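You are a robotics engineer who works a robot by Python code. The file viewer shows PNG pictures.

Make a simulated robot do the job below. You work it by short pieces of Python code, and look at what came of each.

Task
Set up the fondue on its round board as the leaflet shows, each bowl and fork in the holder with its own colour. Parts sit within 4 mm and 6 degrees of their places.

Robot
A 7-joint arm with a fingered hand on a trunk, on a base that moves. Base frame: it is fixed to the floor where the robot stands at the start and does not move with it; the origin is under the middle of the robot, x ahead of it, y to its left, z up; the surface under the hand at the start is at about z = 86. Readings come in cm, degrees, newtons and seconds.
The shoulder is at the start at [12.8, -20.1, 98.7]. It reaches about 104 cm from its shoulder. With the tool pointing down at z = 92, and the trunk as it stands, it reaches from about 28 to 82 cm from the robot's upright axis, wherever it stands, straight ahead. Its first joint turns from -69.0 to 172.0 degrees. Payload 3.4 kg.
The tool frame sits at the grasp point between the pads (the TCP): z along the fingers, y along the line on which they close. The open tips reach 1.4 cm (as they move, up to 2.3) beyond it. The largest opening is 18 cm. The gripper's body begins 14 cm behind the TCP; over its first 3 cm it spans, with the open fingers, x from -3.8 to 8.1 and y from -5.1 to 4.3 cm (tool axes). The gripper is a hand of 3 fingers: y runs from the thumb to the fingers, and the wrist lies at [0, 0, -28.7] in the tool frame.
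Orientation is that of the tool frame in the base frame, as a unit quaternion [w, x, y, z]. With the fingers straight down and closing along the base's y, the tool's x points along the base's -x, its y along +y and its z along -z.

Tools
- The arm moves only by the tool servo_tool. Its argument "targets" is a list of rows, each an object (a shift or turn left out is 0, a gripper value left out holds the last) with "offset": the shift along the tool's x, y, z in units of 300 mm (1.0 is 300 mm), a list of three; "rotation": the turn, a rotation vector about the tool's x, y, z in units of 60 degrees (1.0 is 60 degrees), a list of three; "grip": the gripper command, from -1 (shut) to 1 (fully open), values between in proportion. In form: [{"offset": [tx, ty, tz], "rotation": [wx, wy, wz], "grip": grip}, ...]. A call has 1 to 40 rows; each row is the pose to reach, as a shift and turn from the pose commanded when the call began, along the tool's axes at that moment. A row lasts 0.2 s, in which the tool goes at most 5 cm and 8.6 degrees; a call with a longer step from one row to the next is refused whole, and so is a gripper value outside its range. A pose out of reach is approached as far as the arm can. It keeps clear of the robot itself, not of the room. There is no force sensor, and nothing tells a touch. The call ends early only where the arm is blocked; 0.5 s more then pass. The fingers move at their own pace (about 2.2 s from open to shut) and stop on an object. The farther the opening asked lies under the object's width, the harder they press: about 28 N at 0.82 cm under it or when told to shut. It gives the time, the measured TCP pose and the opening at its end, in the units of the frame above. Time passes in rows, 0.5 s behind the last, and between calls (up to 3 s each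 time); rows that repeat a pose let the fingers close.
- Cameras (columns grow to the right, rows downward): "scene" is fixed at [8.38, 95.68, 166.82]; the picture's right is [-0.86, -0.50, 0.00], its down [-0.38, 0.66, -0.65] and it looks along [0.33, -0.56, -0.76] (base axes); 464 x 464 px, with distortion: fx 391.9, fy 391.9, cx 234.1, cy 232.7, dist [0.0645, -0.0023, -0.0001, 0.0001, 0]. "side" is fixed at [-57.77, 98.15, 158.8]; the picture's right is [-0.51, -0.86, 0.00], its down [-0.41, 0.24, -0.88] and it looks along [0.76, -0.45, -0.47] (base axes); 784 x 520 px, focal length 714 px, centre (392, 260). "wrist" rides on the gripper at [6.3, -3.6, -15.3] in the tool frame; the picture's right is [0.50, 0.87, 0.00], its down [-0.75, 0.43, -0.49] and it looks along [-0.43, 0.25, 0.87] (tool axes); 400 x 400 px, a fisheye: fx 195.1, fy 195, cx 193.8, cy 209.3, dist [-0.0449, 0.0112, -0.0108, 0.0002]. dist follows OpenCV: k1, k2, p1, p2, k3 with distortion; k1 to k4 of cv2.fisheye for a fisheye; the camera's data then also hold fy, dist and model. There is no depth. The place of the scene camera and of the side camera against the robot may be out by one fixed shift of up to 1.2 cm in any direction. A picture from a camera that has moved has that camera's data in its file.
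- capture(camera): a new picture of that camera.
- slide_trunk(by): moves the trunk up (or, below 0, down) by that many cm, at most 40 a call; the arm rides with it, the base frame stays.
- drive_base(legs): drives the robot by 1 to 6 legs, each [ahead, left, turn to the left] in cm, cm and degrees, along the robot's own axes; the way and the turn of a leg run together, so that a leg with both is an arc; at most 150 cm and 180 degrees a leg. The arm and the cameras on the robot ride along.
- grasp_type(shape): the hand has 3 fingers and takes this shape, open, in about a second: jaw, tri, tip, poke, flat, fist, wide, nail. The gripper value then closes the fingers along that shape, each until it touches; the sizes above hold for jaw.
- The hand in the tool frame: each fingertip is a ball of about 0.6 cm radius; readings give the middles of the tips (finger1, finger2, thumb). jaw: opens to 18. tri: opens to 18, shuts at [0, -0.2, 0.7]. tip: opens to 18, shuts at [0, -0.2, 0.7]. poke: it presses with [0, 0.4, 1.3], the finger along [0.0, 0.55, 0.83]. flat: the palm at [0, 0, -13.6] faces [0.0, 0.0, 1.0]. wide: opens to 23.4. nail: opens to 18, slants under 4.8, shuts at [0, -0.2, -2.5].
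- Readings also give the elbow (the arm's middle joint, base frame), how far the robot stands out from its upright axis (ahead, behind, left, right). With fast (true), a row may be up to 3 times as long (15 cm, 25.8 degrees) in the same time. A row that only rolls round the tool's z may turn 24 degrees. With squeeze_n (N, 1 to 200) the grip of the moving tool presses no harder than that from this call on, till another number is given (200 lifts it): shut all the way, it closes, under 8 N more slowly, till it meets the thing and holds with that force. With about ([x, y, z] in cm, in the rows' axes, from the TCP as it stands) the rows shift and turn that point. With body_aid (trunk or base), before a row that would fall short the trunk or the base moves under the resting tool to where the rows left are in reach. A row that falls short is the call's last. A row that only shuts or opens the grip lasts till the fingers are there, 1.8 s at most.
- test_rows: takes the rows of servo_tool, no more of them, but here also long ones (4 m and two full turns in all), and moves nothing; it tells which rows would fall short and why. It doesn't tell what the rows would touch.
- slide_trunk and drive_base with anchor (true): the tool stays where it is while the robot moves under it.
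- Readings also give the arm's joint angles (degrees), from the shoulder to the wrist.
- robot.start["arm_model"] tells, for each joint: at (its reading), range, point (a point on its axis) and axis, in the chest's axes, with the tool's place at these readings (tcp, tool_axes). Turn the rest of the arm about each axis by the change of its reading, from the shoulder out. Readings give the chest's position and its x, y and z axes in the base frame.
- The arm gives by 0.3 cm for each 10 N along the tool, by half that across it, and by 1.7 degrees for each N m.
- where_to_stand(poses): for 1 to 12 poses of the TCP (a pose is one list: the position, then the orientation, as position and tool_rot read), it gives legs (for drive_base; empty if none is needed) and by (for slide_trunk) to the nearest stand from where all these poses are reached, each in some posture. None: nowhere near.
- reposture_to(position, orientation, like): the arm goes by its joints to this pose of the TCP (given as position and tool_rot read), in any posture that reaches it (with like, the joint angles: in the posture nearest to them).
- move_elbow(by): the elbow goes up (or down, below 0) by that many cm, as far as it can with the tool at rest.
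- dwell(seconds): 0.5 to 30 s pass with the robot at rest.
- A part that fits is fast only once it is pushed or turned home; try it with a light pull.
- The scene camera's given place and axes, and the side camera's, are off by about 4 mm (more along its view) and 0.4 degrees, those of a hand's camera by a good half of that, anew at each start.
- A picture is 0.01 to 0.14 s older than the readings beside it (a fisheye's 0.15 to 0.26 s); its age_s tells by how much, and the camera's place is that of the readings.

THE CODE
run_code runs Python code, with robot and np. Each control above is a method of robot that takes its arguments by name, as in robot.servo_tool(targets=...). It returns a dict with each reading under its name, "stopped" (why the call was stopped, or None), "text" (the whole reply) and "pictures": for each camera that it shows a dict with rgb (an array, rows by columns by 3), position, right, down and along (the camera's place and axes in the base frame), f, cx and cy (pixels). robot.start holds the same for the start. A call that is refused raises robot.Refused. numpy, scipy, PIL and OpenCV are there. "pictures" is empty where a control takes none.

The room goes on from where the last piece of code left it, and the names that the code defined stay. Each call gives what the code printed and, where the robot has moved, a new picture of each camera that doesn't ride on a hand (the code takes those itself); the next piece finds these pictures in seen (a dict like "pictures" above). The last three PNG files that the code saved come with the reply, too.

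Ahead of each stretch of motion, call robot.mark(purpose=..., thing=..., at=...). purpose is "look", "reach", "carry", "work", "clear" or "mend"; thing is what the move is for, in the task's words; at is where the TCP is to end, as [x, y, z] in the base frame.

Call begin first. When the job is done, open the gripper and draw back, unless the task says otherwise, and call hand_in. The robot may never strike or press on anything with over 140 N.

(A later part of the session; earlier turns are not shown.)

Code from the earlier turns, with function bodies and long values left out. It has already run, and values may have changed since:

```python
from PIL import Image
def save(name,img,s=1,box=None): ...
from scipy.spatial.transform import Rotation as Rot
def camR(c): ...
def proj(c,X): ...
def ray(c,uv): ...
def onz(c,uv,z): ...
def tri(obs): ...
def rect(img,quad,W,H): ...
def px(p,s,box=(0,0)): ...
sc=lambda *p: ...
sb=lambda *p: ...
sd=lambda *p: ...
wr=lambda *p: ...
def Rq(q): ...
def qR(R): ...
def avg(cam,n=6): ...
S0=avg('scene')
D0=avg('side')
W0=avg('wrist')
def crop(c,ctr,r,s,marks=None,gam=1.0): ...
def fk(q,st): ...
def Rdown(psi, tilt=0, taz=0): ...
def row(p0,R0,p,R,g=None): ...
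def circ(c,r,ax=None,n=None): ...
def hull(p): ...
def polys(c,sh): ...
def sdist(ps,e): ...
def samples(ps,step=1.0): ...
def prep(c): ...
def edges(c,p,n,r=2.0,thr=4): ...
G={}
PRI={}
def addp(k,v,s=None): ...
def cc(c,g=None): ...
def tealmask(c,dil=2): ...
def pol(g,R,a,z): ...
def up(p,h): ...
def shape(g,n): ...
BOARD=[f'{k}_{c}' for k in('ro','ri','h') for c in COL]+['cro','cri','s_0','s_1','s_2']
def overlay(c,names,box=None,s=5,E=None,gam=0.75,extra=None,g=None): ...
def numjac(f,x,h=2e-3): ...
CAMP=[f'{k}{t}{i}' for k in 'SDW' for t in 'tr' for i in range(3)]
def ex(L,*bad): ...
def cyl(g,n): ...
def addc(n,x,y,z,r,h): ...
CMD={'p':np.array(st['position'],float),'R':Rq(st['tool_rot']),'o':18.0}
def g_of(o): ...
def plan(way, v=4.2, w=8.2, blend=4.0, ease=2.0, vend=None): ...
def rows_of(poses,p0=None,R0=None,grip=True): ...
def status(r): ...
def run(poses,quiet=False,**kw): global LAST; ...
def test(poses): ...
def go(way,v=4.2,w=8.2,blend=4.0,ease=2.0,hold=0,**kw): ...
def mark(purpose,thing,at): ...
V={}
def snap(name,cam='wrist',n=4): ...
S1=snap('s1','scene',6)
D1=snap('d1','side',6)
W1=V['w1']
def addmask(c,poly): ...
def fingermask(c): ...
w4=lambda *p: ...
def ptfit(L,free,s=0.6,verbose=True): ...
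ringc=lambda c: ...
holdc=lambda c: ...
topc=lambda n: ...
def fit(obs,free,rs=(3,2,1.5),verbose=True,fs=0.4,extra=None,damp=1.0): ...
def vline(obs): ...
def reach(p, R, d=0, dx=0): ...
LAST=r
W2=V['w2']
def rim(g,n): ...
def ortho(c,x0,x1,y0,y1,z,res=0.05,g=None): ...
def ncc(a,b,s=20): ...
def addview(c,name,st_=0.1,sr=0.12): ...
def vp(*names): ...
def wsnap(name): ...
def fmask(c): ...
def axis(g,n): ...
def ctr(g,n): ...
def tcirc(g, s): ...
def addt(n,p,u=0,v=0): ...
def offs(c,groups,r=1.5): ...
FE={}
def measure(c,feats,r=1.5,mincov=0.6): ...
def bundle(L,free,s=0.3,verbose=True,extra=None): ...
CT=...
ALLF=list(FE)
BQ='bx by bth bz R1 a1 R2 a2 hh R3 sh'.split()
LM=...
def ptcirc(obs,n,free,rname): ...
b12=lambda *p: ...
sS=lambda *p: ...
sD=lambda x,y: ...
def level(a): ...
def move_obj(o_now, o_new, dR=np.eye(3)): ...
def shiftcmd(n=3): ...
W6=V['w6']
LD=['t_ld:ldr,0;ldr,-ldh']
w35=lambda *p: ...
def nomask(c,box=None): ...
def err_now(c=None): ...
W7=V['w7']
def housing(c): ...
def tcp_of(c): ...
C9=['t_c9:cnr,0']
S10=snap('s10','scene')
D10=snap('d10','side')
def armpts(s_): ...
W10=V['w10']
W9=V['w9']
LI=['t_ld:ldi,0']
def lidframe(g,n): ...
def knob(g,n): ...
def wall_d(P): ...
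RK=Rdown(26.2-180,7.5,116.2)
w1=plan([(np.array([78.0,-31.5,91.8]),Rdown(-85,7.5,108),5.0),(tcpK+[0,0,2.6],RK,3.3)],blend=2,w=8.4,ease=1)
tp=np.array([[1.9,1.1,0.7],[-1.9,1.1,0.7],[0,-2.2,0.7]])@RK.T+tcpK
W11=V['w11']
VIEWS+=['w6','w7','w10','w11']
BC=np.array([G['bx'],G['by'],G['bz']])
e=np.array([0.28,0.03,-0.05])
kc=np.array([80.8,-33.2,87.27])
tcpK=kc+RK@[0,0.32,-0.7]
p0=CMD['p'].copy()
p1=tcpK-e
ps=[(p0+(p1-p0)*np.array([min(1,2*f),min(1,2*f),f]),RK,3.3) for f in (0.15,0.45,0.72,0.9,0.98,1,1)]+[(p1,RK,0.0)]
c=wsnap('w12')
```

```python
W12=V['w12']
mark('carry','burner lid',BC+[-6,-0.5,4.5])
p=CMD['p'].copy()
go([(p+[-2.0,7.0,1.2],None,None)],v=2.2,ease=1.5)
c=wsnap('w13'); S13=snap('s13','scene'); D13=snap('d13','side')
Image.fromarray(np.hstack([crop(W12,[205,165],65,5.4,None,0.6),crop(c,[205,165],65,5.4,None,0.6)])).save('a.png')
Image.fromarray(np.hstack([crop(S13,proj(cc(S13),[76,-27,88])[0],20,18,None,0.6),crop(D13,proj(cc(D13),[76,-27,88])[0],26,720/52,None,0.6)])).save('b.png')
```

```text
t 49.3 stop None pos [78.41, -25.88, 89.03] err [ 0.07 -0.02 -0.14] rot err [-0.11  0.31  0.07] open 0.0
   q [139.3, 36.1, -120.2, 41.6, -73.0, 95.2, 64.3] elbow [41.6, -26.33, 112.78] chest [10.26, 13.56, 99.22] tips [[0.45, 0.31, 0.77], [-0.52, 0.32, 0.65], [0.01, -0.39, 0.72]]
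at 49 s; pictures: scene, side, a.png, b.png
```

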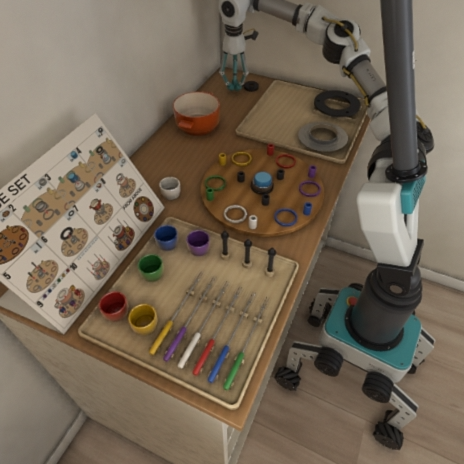

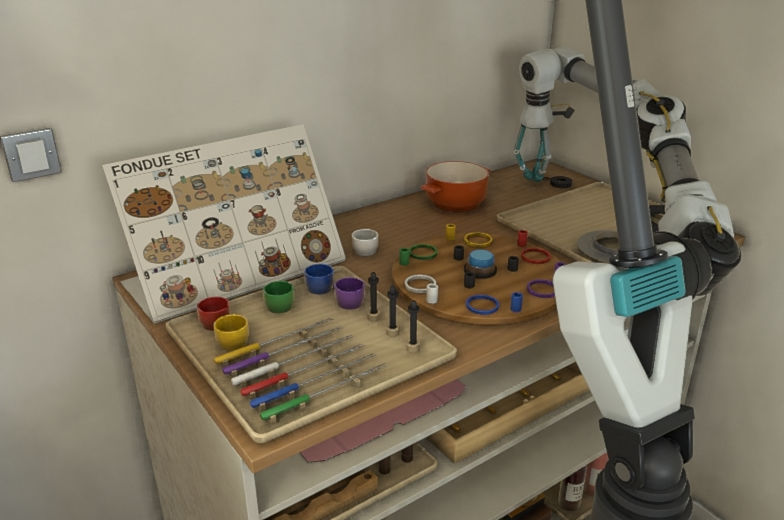

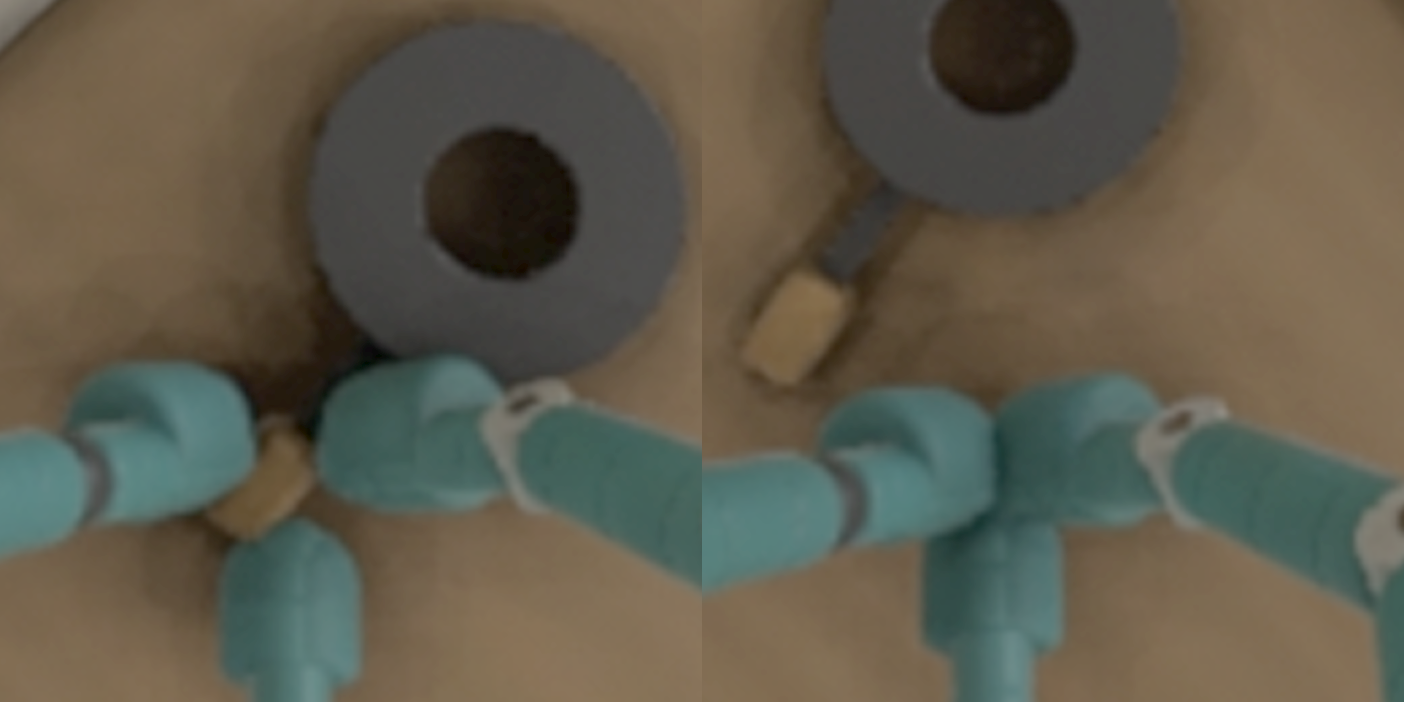

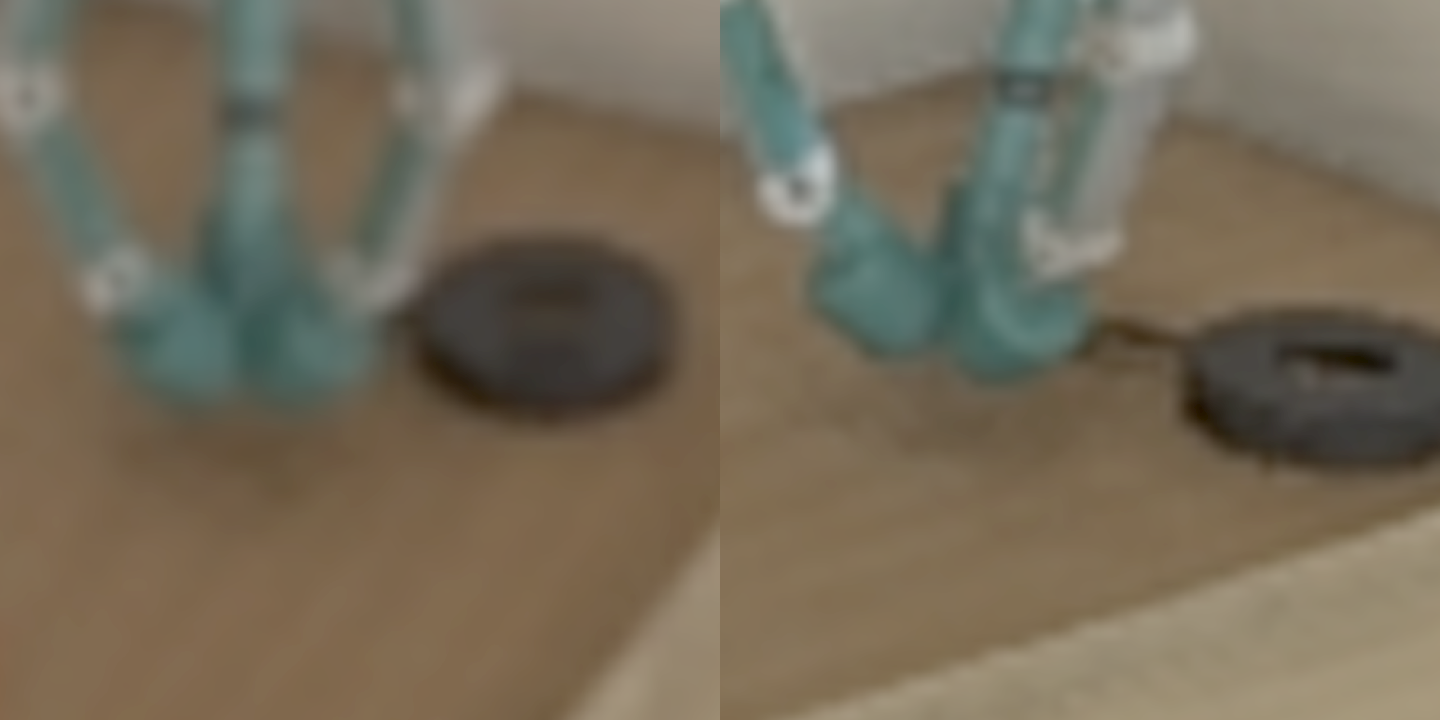

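```python
W13=V['w13']; W0['st']={k:v for k,v in robot.start.items() if k!='pictures'}
def tipball(c,rb=0.6):
    s_=c['st']; ct=cc(CT); out=[]
    for t in np.array(s_['fingertips']):
        d=t-ct['position']; out.append(proj(ct,circ(t,rb,d,24)))
    return out
ims=[]
for c in (W0,W1,W10,W11):
    B_=tipball(c); ims.append(np.vstack([crop(c,b.mean(0),16,10,b,0.7) for b in B_]))
Image.fromarray(np.hstack(ims)).save('a.png')
def tipball_fixed(c,s_,rb=0.6):
    T=np.array(s_['position'])+np.array(s_['fingertips'])@Rq(s_['tool_rot']).T; c2=cc(c)
    return [proj(c2,circ(t,rb,t-c2['position'],16)) for t in T]
ims=[]
for c,s_ in ((D0,W0['st']),(S0,W0['st']),(D1,W1['st']),(D10,W10['st'])):
    ims.append(np.vstack([crop(c,b.mean(0)-[0,3],13.33,12,b,0.7)[:319,:319] for b in tipball_fixed(c,s_)]))
Image.fromarray(np.hstack(ims)).save('b.png')
```

```text
at 49 s; pictures: a.png, b.png
```

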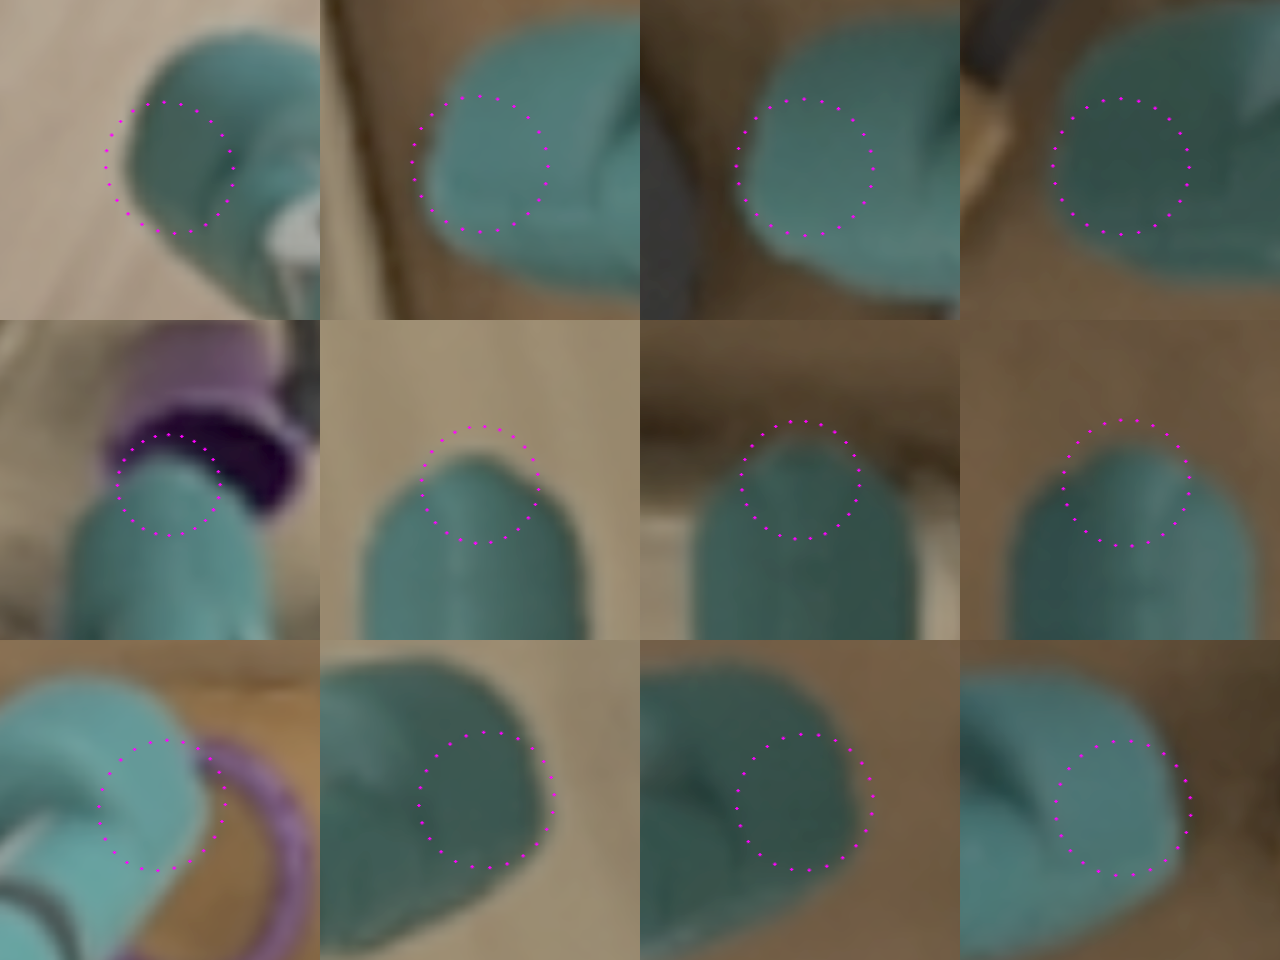

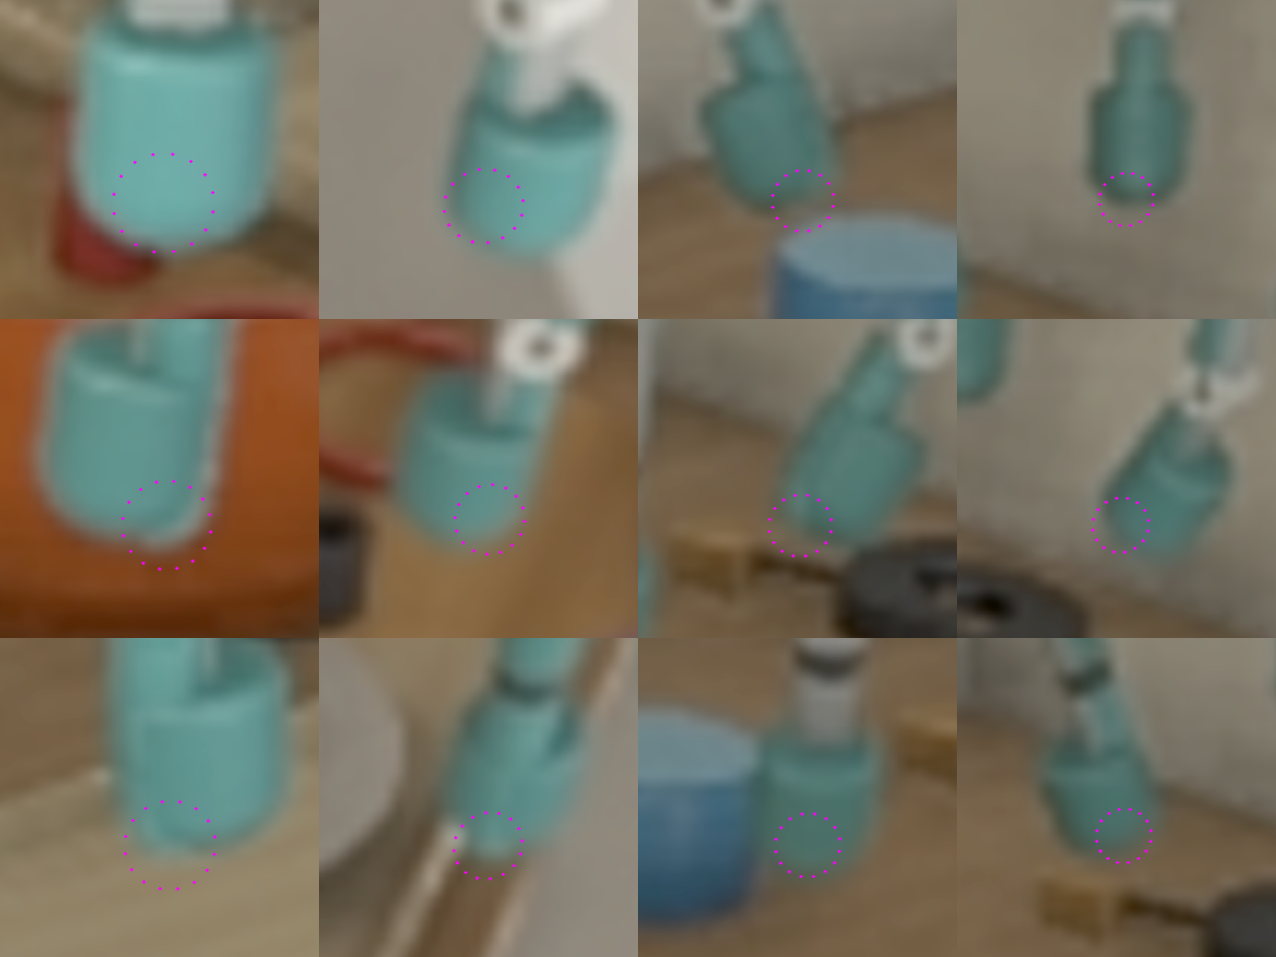

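```python
z_old=cc(CT)['position'][2]; print(cc(CT)['position'])
ZCAM=z_old+0.4
G['Wt1']-=0.4*0.4925; G['Wt2']+=0.4*0.8703
for k in ('St2','Dt2','bz','ldz','cnz','c9z','b6z','buzt'): G[k]-=0.4
PRI['Wt2']=(0.3,0.4); PRI['Wt1']=(0,0.3); PRI['St2']=(-0.4,1); PRI['Dt2']=(-0.4,1)
_bundle=bundle
def bundle(L,free,s=0.3,verbose=True): return _bundle(L,free,s,verbose,extra=lambda g:[(cc(CT,g)['position'][2]-ZCAM)/0.03])
bundle(sum(LM.values(),[]),CAMP+vp(*VIEWS)+BQ+['ldx','ldy','ldz'],verbose=False)
print({k:round(float(G[k]),2) for k in CAMP+['bx','by','bz','bth','ldx','ldy','ldz']},cc(CT)['position'])
BC=np.array([G['bx'],G['by'],G['bz']])
X=onz(cc(W13),px((1003-702,43),5.4,(140,100)),G['ldz'])[0]; K=onz(cc(W13),px((796-702,326),5.4,(140,100)),G['ldz']-0.1)[0]
addt('l2',X); addp('l2ang',np.degrees(np.arctan2(K[1]-X[1],K[0]-X[0])))
L2=['t_l2:ldr,0;ldr,-ldh','t_l2:ldi,0']
E=fit([(W13,L2)],['l2x','l2y'],rs=(2,1.2)); print(X,K,G['l2ang'],wall_d(ctr(G,'l2')))
Image.fromarray(np.hstack([overlay(W13,L2+['knob_l2'],box=[135,65,245,185],s=6,gam=0.6),overlay(D13,L2+['knob_l2'],box=[535,162,580,207],s=16,gam=0.6)])).save('a.png')
```

```text
[  6.12859708  -3.37400417 -15.34185135]
{'St0': -0.18, 'St1': 0.48, 'St2': -0.86, 'Sr0': -0.13, 'Sr1': -0.22, 'Sr2': 0.05, 'Dt0': -0.12, 'Dt1': 0.36, 'Dt2': -0.99, 'Dr0': -0.28, 'Dr1': -0.0, 'Dr2': 0.16, 'Wt0': 0.15, 'Wt1': 0.04, 'Wt2': 0.47, 'Wr0': 0.29, 'Wr1': 0.1, 'Wr2': -0.21, 'bx': 43.8, 'by': 17.81, 'bz': 87.59, 'bth': 5.14, 'ldx': 75.44, 'ldy': -35.83, 'ldz': 87.43} [  6.11133497  -3.35840081 -14.94339884]
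l2x 74.33±0.01; l2y -31.92±0.01
med px [0.24]
[ 74.2790001  -31.93354607  87.42895541] [ 79.86635782 -29.94990627  87.32895541] 19.546026292675368 [10.47969882]
at 49 s; pictures: a.png
```

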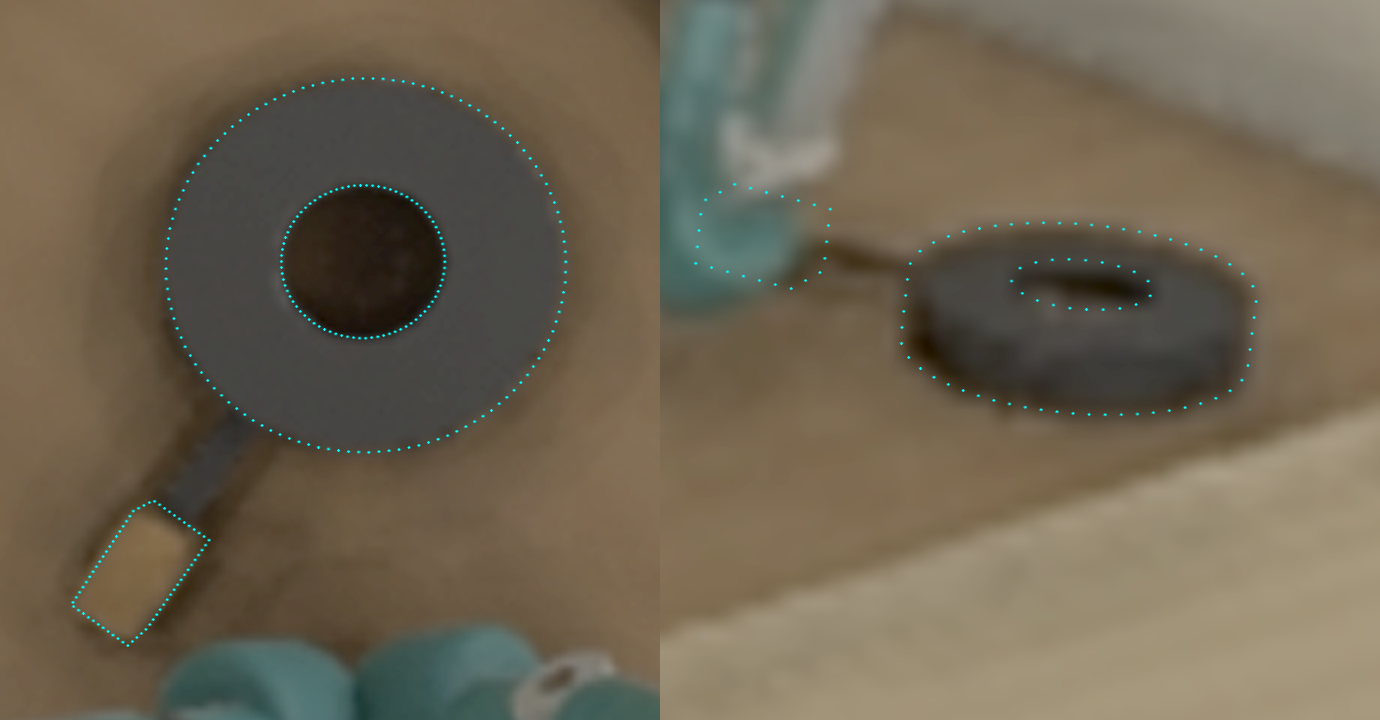

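```python
l2=ctr(G,'l2'); RL2=Rdown(-140,2.5,95); e=np.array([0.12,0.0,-0.1])
tcp=np.array([l2[0],l2[1],86.82])-RL2@[0,0,0.7]; p1=tcp-e; print(tcp,wall_d(tcp+RL2@[0,0,-28.7]))
mark('mend','burner lid',tcp)
p=CMD['p'].copy()
ps=plan([(p+[-0.5,-0.8,2.0],None,3.5),(p1+[0,0,3.3],RL2,7.3),(p1+[0,0,0.6],RL2,7.3)],v=1.8,w=5,blend=1.2,ease=1.5)
ps+=[(p1+[0,0,z],RL2,7.3) for z in (0.25,0.05,0,0)]
print(len(ps),[round(o,1) for _,_,o in ps]); assert test(ps)
run(ps)
c=wsnap('w14')
Image.fromarray(overlay(c,L2+['knob_l2'],box=[110,130,280,280],s=6,gam=0.6)).save('a.png'); print(LAST['stands out'])
```

```text
[ 74.32760854 -31.88943194  87.51933376] [11.76210099]
12 [0.8, 3.2, 4.5, 5.5, 6.6, 7.3, 7.3, 7.3, 7.3, 7.3, 7.3, 7.3]
t 51.7 stop None pos [74.24, -31.88, 87.62] err [0.03 0.01 0.  ] rot err [ 0.14 -0.03  0.03] open 7.26
   q [139.2, 44.4, -118.8, 43.4, -73.2, 97.7, 45.1] elbow [38.25, -30.59, 111.13] chest [10.24, 13.51, 99.22] tips [[3.7, 2.1, 0.73], [-3.7, 2.08, 0.74], [0.01, -4.31, 0.7]]
[81.5, 26.1, 25.7, 56.1]
at 52 s; pictures: scene, side, a.png
```

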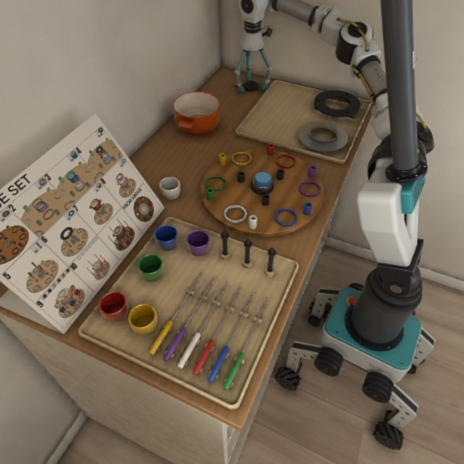

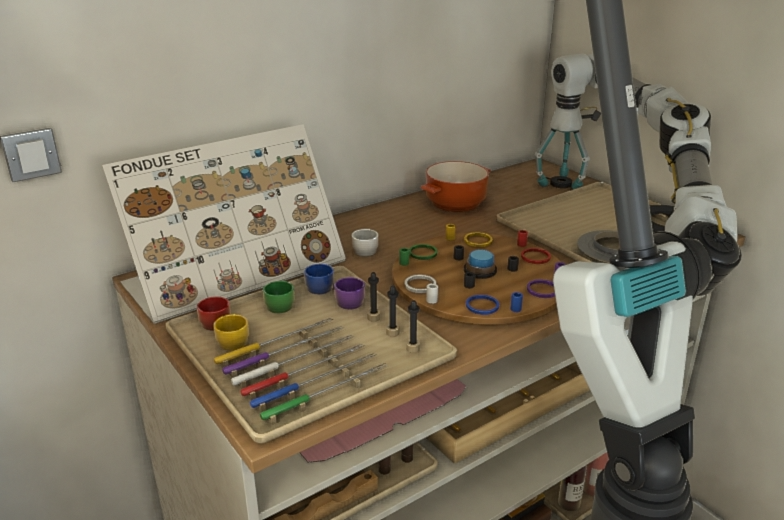

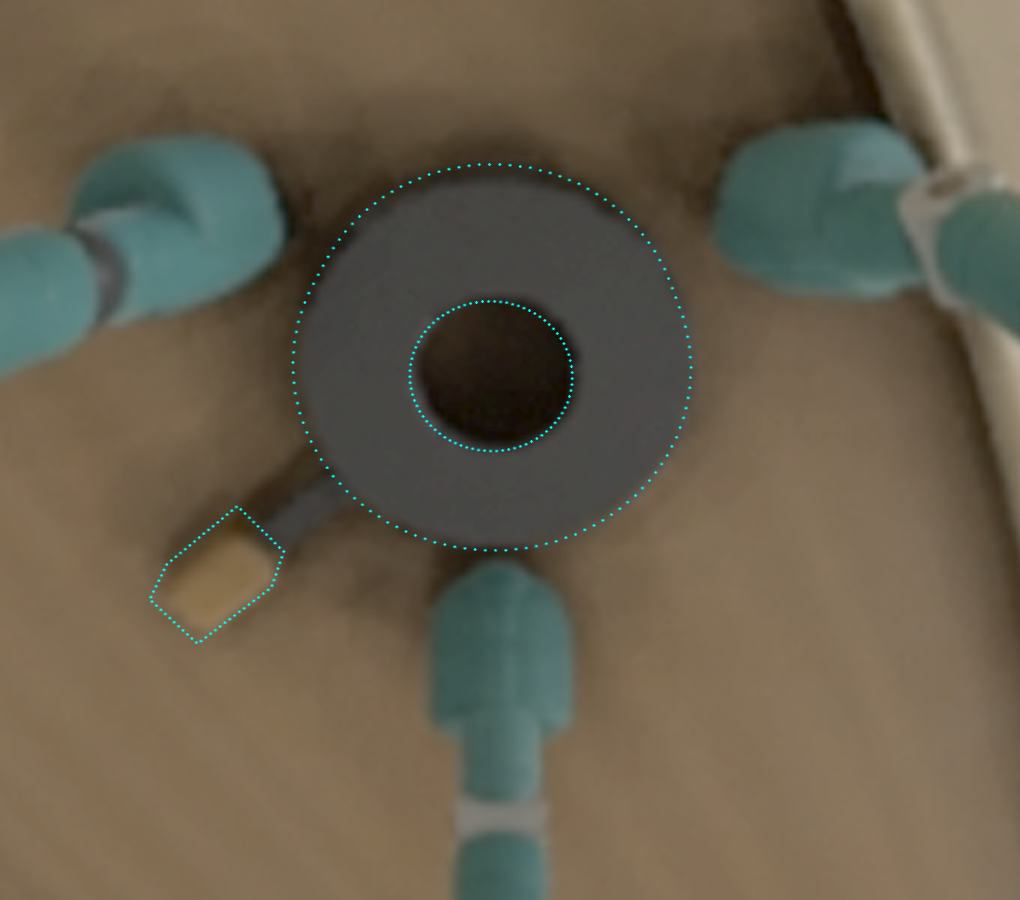

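```python
p=CMD['p']+[0,0,-0.15]
mark('reach','burner lid',p)
run([(p,RL2,7.3),(p,RL2,7.3),(p,RL2,0.0)],squeeze_n=6)
c=wsnap('w15')
Image.fromarray(overlay(c,L2+['knob_l2'],box=[110,130,280,280],s=6,gam=0.6)).save('a.png')
```

```text
t 53.6 stop None pos [74.22, -31.8, 87.62] err [0.01 0.09 0.15] rot err [ 0.18 -0.13  0.24] open 5.52
   q [139.0, 44.5, -118.6, 43.4, -73.0, 97.6, 44.9] elbow [37.98, -30.91, 110.94] chest [10.18, 13.54, 99.4] tips [[3.0, 1.7, 0.71], [-2.92, 1.79, 0.69], [-0.02, -3.32, 0.67]]
at 54 s; pictures: scene, side, a.png
```

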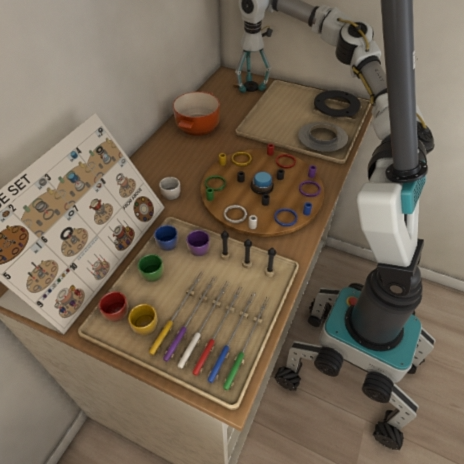

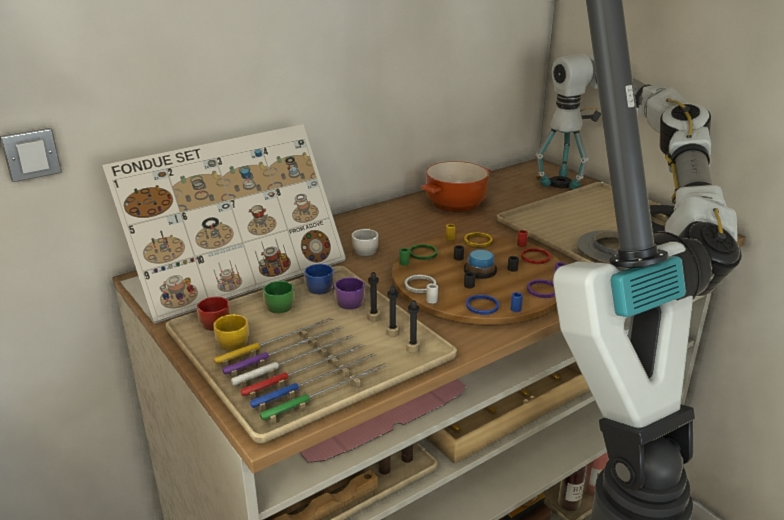

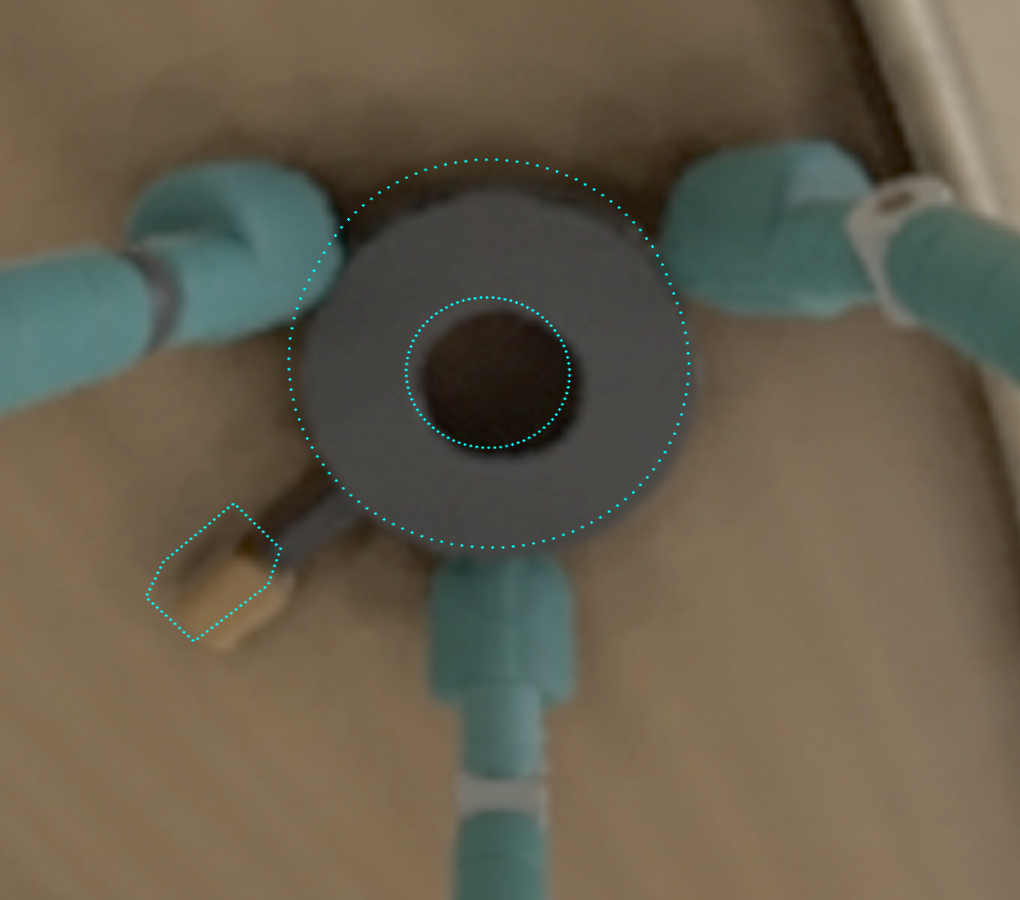

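```python
W15=V['w15']
def fitlid(c,n,top,knobuv=None,ang=None,more=(),free='xy'):
    addt(n,top); addp(n+'ang',ang)
    NN=[f't_{n}:ldr,0;ldr,-ldh',f't_{n}:ldi,0']
    fit([(c,NN)]+[(m,NN[:1]) for m in more],[n+k for k in free],rs=(3,2,1.2))
    return NN
L3=fitlid(W15,'l3',onz(cc(W15),px((500,385),6,(110,130)),G['ldz'])[0],ang=22)
K=onz(cc(W15),px((236,603),6,(110,130)),G['ldz']-0.1)[0]; l3=ctr(G,'l3'); ang=np.degrees(np.arctan2(K[1]-l3[1],K[0]-l3[0])); print(l3,K,ang,np.linalg.norm((K-l3)[:2]))
turn=180+G['bth']-ang; dR=Rot.from_euler('z',turn,degrees=True).as_matrix()
t15=tcp_of(W15)[0]; off=l3-t15; print(turn,off)
top=BC+[0,0,6.0]
pT=top-dR@off; RT=dR@CMD['R']
mark('carry','burner lid',pT-[0,0,2])
p=CMD['p'].copy(); Rm=lambda f:Rot.from_euler('z',turn*f,degrees=True).as_matrix()@CMD['R']
go([(p+[-0.3,0.6,2.5],None,None),(p+[-3,5,8.5],Rm(0.12),None),(pT+[2,-3,3.5],Rm(0.9),None),(pT,RT,None)],blend=3,w=8.4)
c=wsnap('w16'); S16=snap('s16','scene'); D16=snap('d16','side')
addt('l4',top); addp('l4ang',180+G['bth']); L4=['t_l4:ldr,0;ldr,-ldh','t_l4:ldi,0','knob_l4']
Image.fromarray(overlay(c,L4+BOARD,box=[0,0,400,380],s=3.5)).save('a.png')
Image.fromarray(np.hstack([overlay(S16,L4,box=[242,156,292,206],s=14.4),overlay(D16,L4,box=[454,231,518,295],s=720/64)])).save('b.png')
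```

```text
l3x 74.23±0.01; l3y -31.67±0.01
med px [0.21]
[ 74.22979246 -31.67369684  87.42895541] [ 79.60228427 -29.52775286  87.32895541] 21.773338098550756 5.785217700249455
163.37003688325458 [ 0.01070384  0.16612923 -0.1413998 ]
t 58.8 stop None pos [43.63, 17.88, 93.85] err [-0.23 -0.09  0.11] rot err [-0.13  0.04  0.17] open 5.28
   q [142.5, 23.4, -88.6, 105.1, -59.1, 93.2, -29.9] elbow [42.71, -18.44, 118.1] chest [10.06, 13.67, 99.35] tips [[2.78, 1.6, 0.69], [-2.77, 1.61, 0.71], [0.01, -3.26, 0.7]]
at 59 s; pictures: scene, side, a.png, b.png
```

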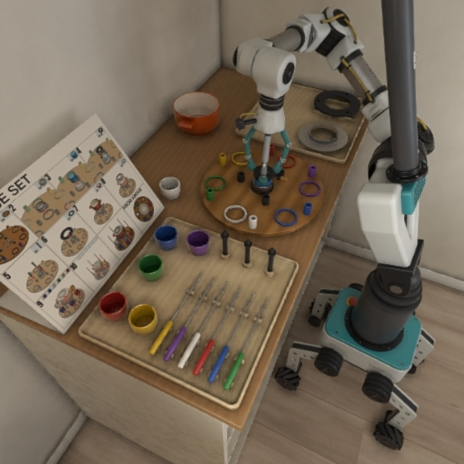

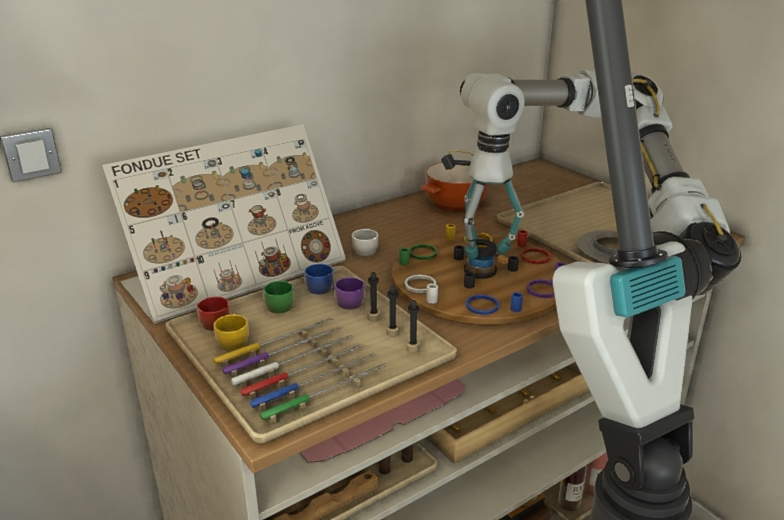

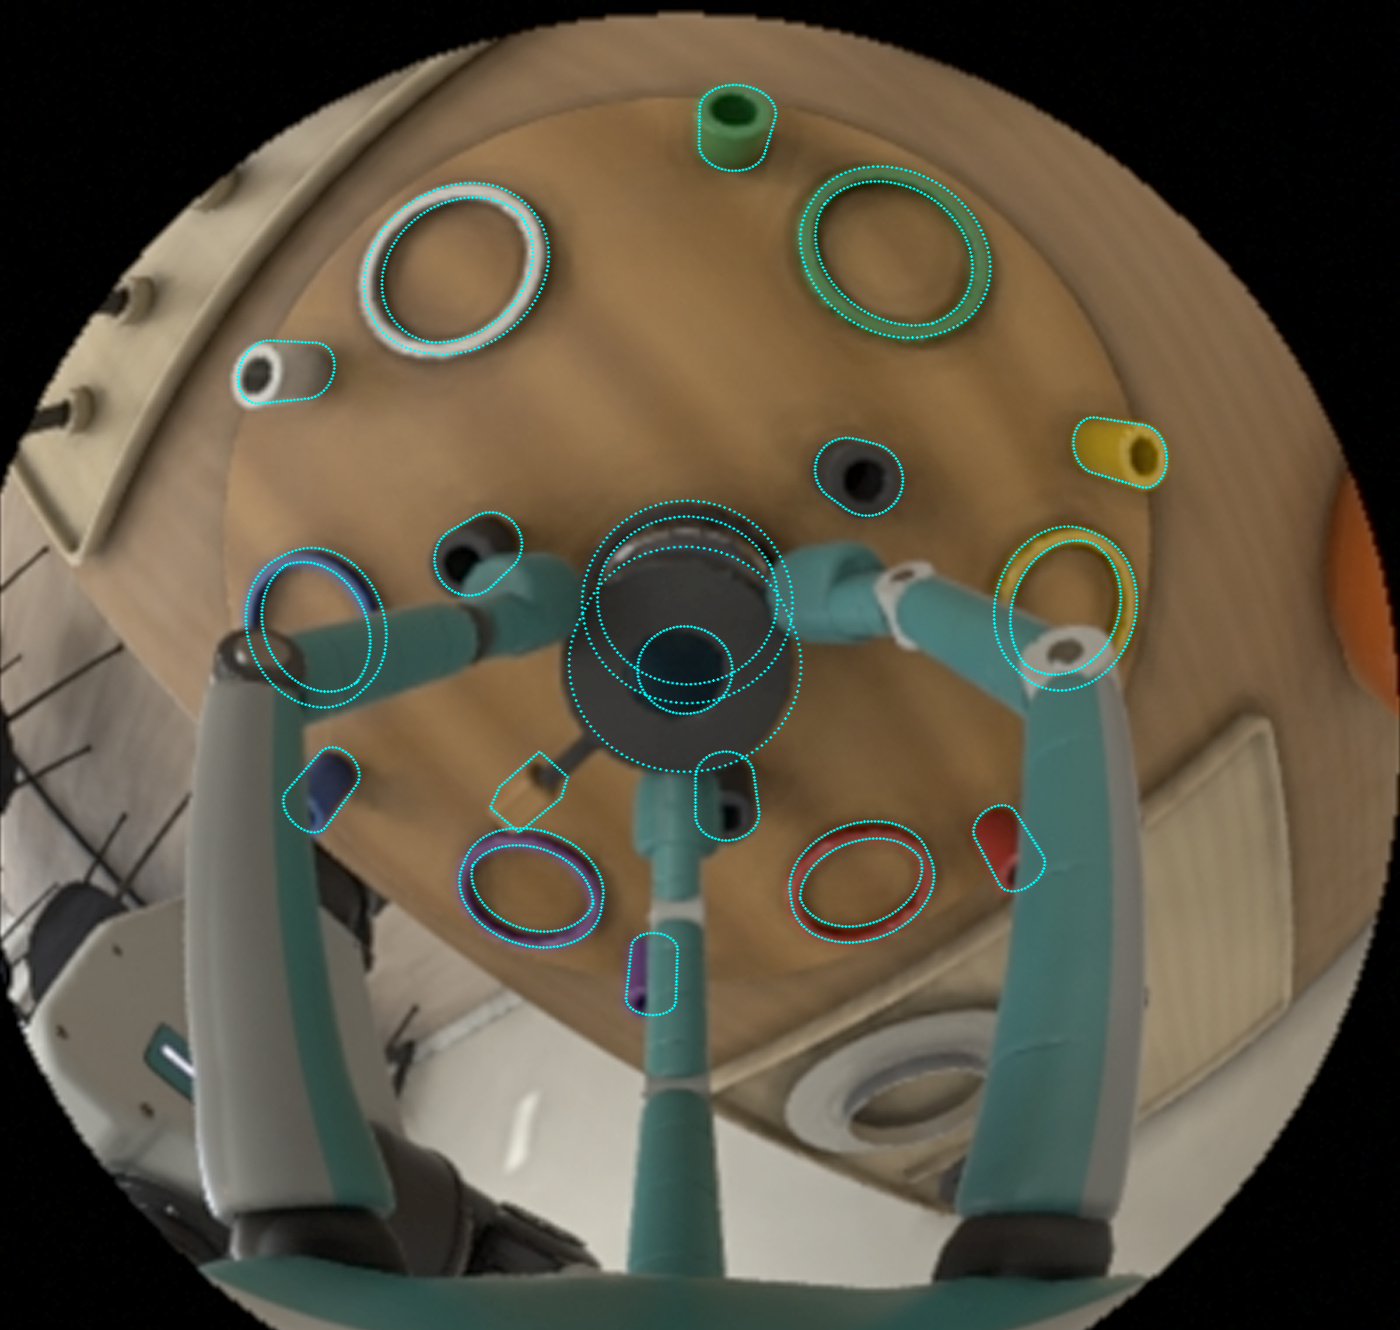

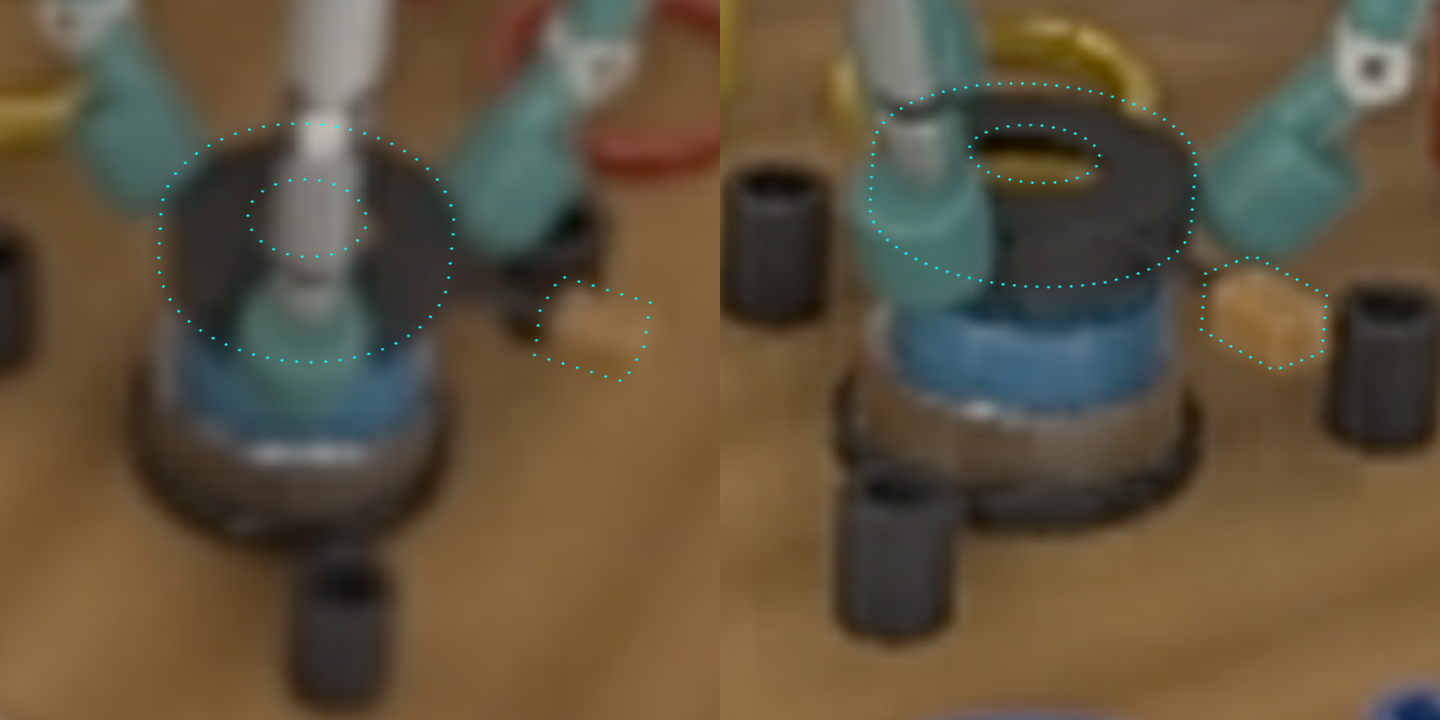

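```python
W16=V['w16']
def addboard(c,bad=(),r=2.0,verbose=False):
    fe=[f for f in ALLF if f not in bad and f!='rc']
    if c['id'] not in VIEWS: VIEWS.append(c['id'])
    LM[c['id']]=measure(c,fe,r); _bundle(LM[c['id']],vp(c['id']),verbose=False)
    LM[c['id']]=measure(c,fe,1.5); _bundle(LM[c['id']],vp(c['id']),verbose=False)
    e=np.array([proj(cc(c),l[1](G))[0]-l[2] for l in LM[c['id']]])
    print(c['id'],len(e),'rms',np.sqrt((e**2).mean()).round(2),[round(float(G[k]),2) for k in vp(c['id'])],'tcp',tcp_of(c)[0].round(2),'cmd',np.round(c['cmd']['p'],2))
addboard(W16,('hred','hired','hblue','hiblue','hpurple','hipurple','s1','si1','s2','si2'))
addboard(W9,('hred','hired','hblue','hiblue','hpurple','hipurple','s1','si1','s2','si2','rblue'))
G.update(c9x=43.9,c9y=17.8,c9z=91.3)
E=fit([(nomask(D10),['t_c9:cnr,0;cnr,-1.2']),(nomask(S10),['t_c9:cnr,0;cnr,-1.2']),(nomask(W9),C9)],['c9x','c9y','c9z'],rs=(2,1.2,1))
G.update(l4z=93.4)
E=fit([(W16,['t_l4:ldr,0','t_l4:ldi,0']),(D16,L4[:1]+['knob_l4']),(S16,L4[:1])],['l4x','l4y','l4z','l4u','l4v'],rs=(2,1.2,1))
Image.fromarray(np.hstack([overlay(W16,['t_l4:ldr,0']+L4,box=[135,140,245,250],s=6.55,gam=0.55),overlay(D16,L4,box=[454,231,518,295],s=720/64,gam=0.55)[:720]])[:720]).save('a.png')
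Image.fromarray(np.hstack([overlay(W9,C9,box=[145,140,245,240],s=7.2),overlay(D10,['t_c9:cnr,0;cnr,-1.2'],box=[454,235,506,287],s=720/52)])).save('b.png')
```

```text
w16 12 rms 0.2 [0.12, -0.01, -0.14, 0.03, -0.02, -0.07] tcp [43.7  17.9  93.74] cmd [43.86 17.97 93.74]
w9 13 rms 0.25 [0.09, -0.02, -0.12, 0.02, -0.05, -0.03] tcp [43.67 17.84 91.42] cmd [43.7  17.85 91.6 ]
c9x 43.76±0.02; c9y 17.80±0.02; c9z 91.17±0.04
med px [0.46, 0.35, 0.37]
l4x 43.68±0.02; l4y 17.85±0.02; l4z 93.47±0.04; l4u 0.00±0.01; l4v 0.01±0.02
med px [0.22, 0.23, 0.11]
at 59 s; pictures: a.png, b.png
```

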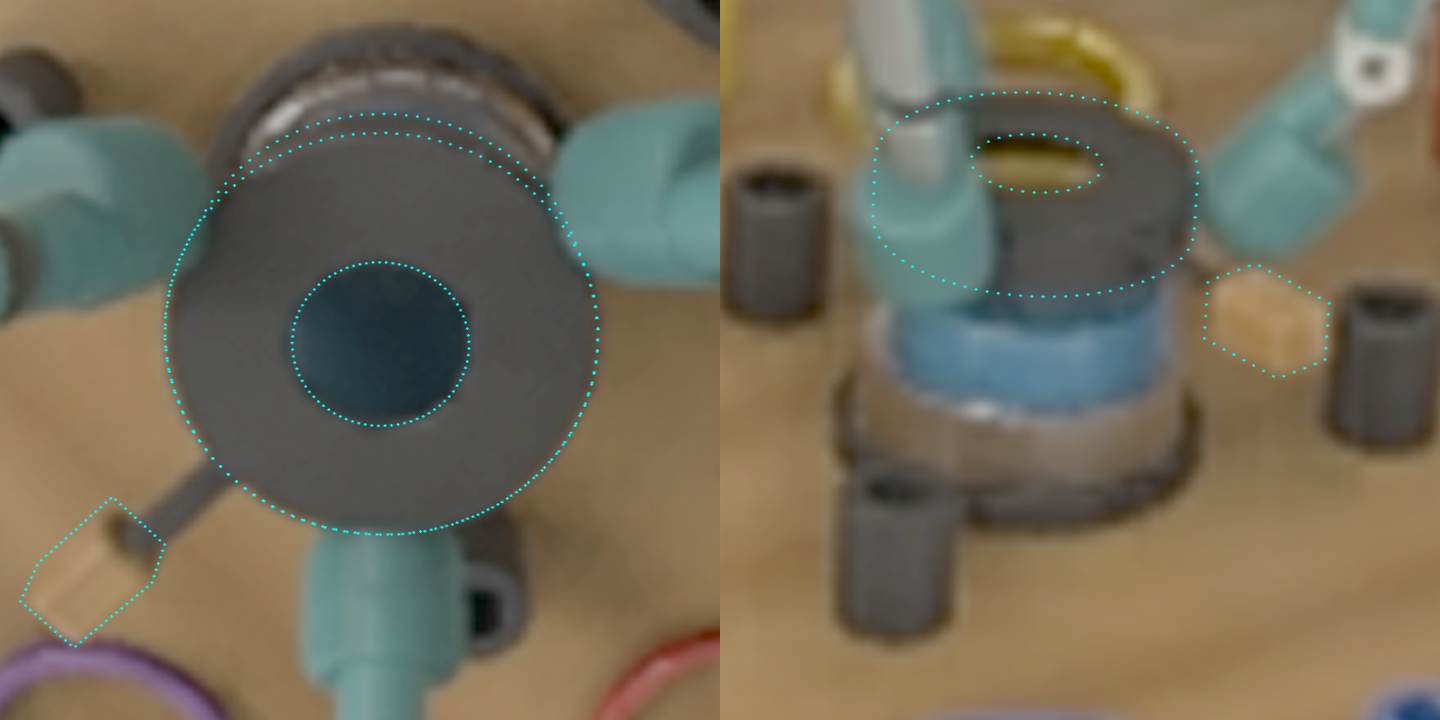

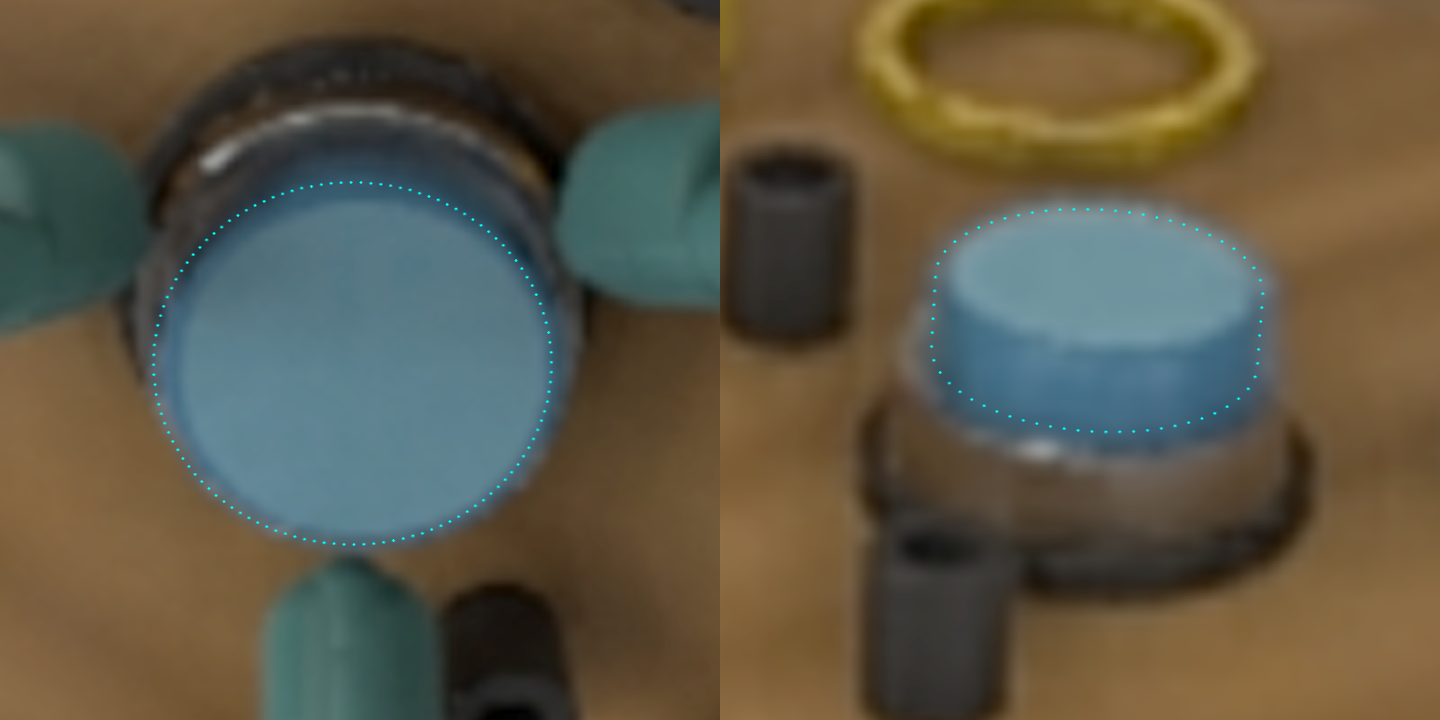

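```python
p0=CMD['p'].copy(); R=CMD['R']; p1=p0+[0.12,-0.08,-2.05]
mark('carry','burner lid',p1)
def down(p0,p1,R,o,fs=(0.12,0.35,0.55,0.72,0.87,0.96,1,1)): return [(p0+(p1-p0)*np.array([min(1,3*f),min(1,3*f),f]),R,o) for f in fs]
run(down(p0,p1,R,0.0))
c=wsnap('w17'); S17=snap('s17','scene'); D17=snap('d17','side')
addboard(c,('hred','hired','hblue','hiblue','hpurple','hipurple','s1','si1','s2','si2'))
G.update(l4x=43.8,l4y=17.77,l4z=91.5)
E=fit([(c,['t_l4:ldr,0','t_l4:ldi,0']),(D17,L4[:1]+['knob_l4']),(S17,L4[:1])],['l4x','l4y','l4z','l4u','l4v'],rs=(2,1.2,1))
Image.fromarray(np.hstack([overlay(c,['t_l4:ldr,0']+L4,box=[135,140,245,250],s=6.55,gam=0.55),overlay(D17,L4,box=[454,231,518,295],s=720/64,gam=0.55)[:720]])[:720]).save('a.png')
```

```text
t 60.4 stop None pos [43.89, 17.95, 91.77] err [-0.09  0.06  0.08] rot err [-0.18  0.27  0.06] open 5.28
   q [141.3, 23.7, -90.3, 106.5, -60.6, 91.1, -29.7] elbow [43.22, -18.31, 117.2] chest [10.09, 13.82, 99.5] tips [[2.78, 1.6, 0.69], [-2.77, 1.61, 0.71], [0.01, -3.26, 0.7]]
w17 12 rms 0.25 [-0.02, -0.05, 0.08, 0.02, -0.02, -0.02] tcp [43.94 17.91 91.84] cmd [43.98 17.89 91.69]
l4x 43.88±0.02; l4y 17.82±0.02; l4z 91.59±0.05; l4u -0.01±0.01; l4v -0.03±0.02
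med px [0.15, 0.32, 0.31]
at 60 s; pictures: scene, side, a.png
```

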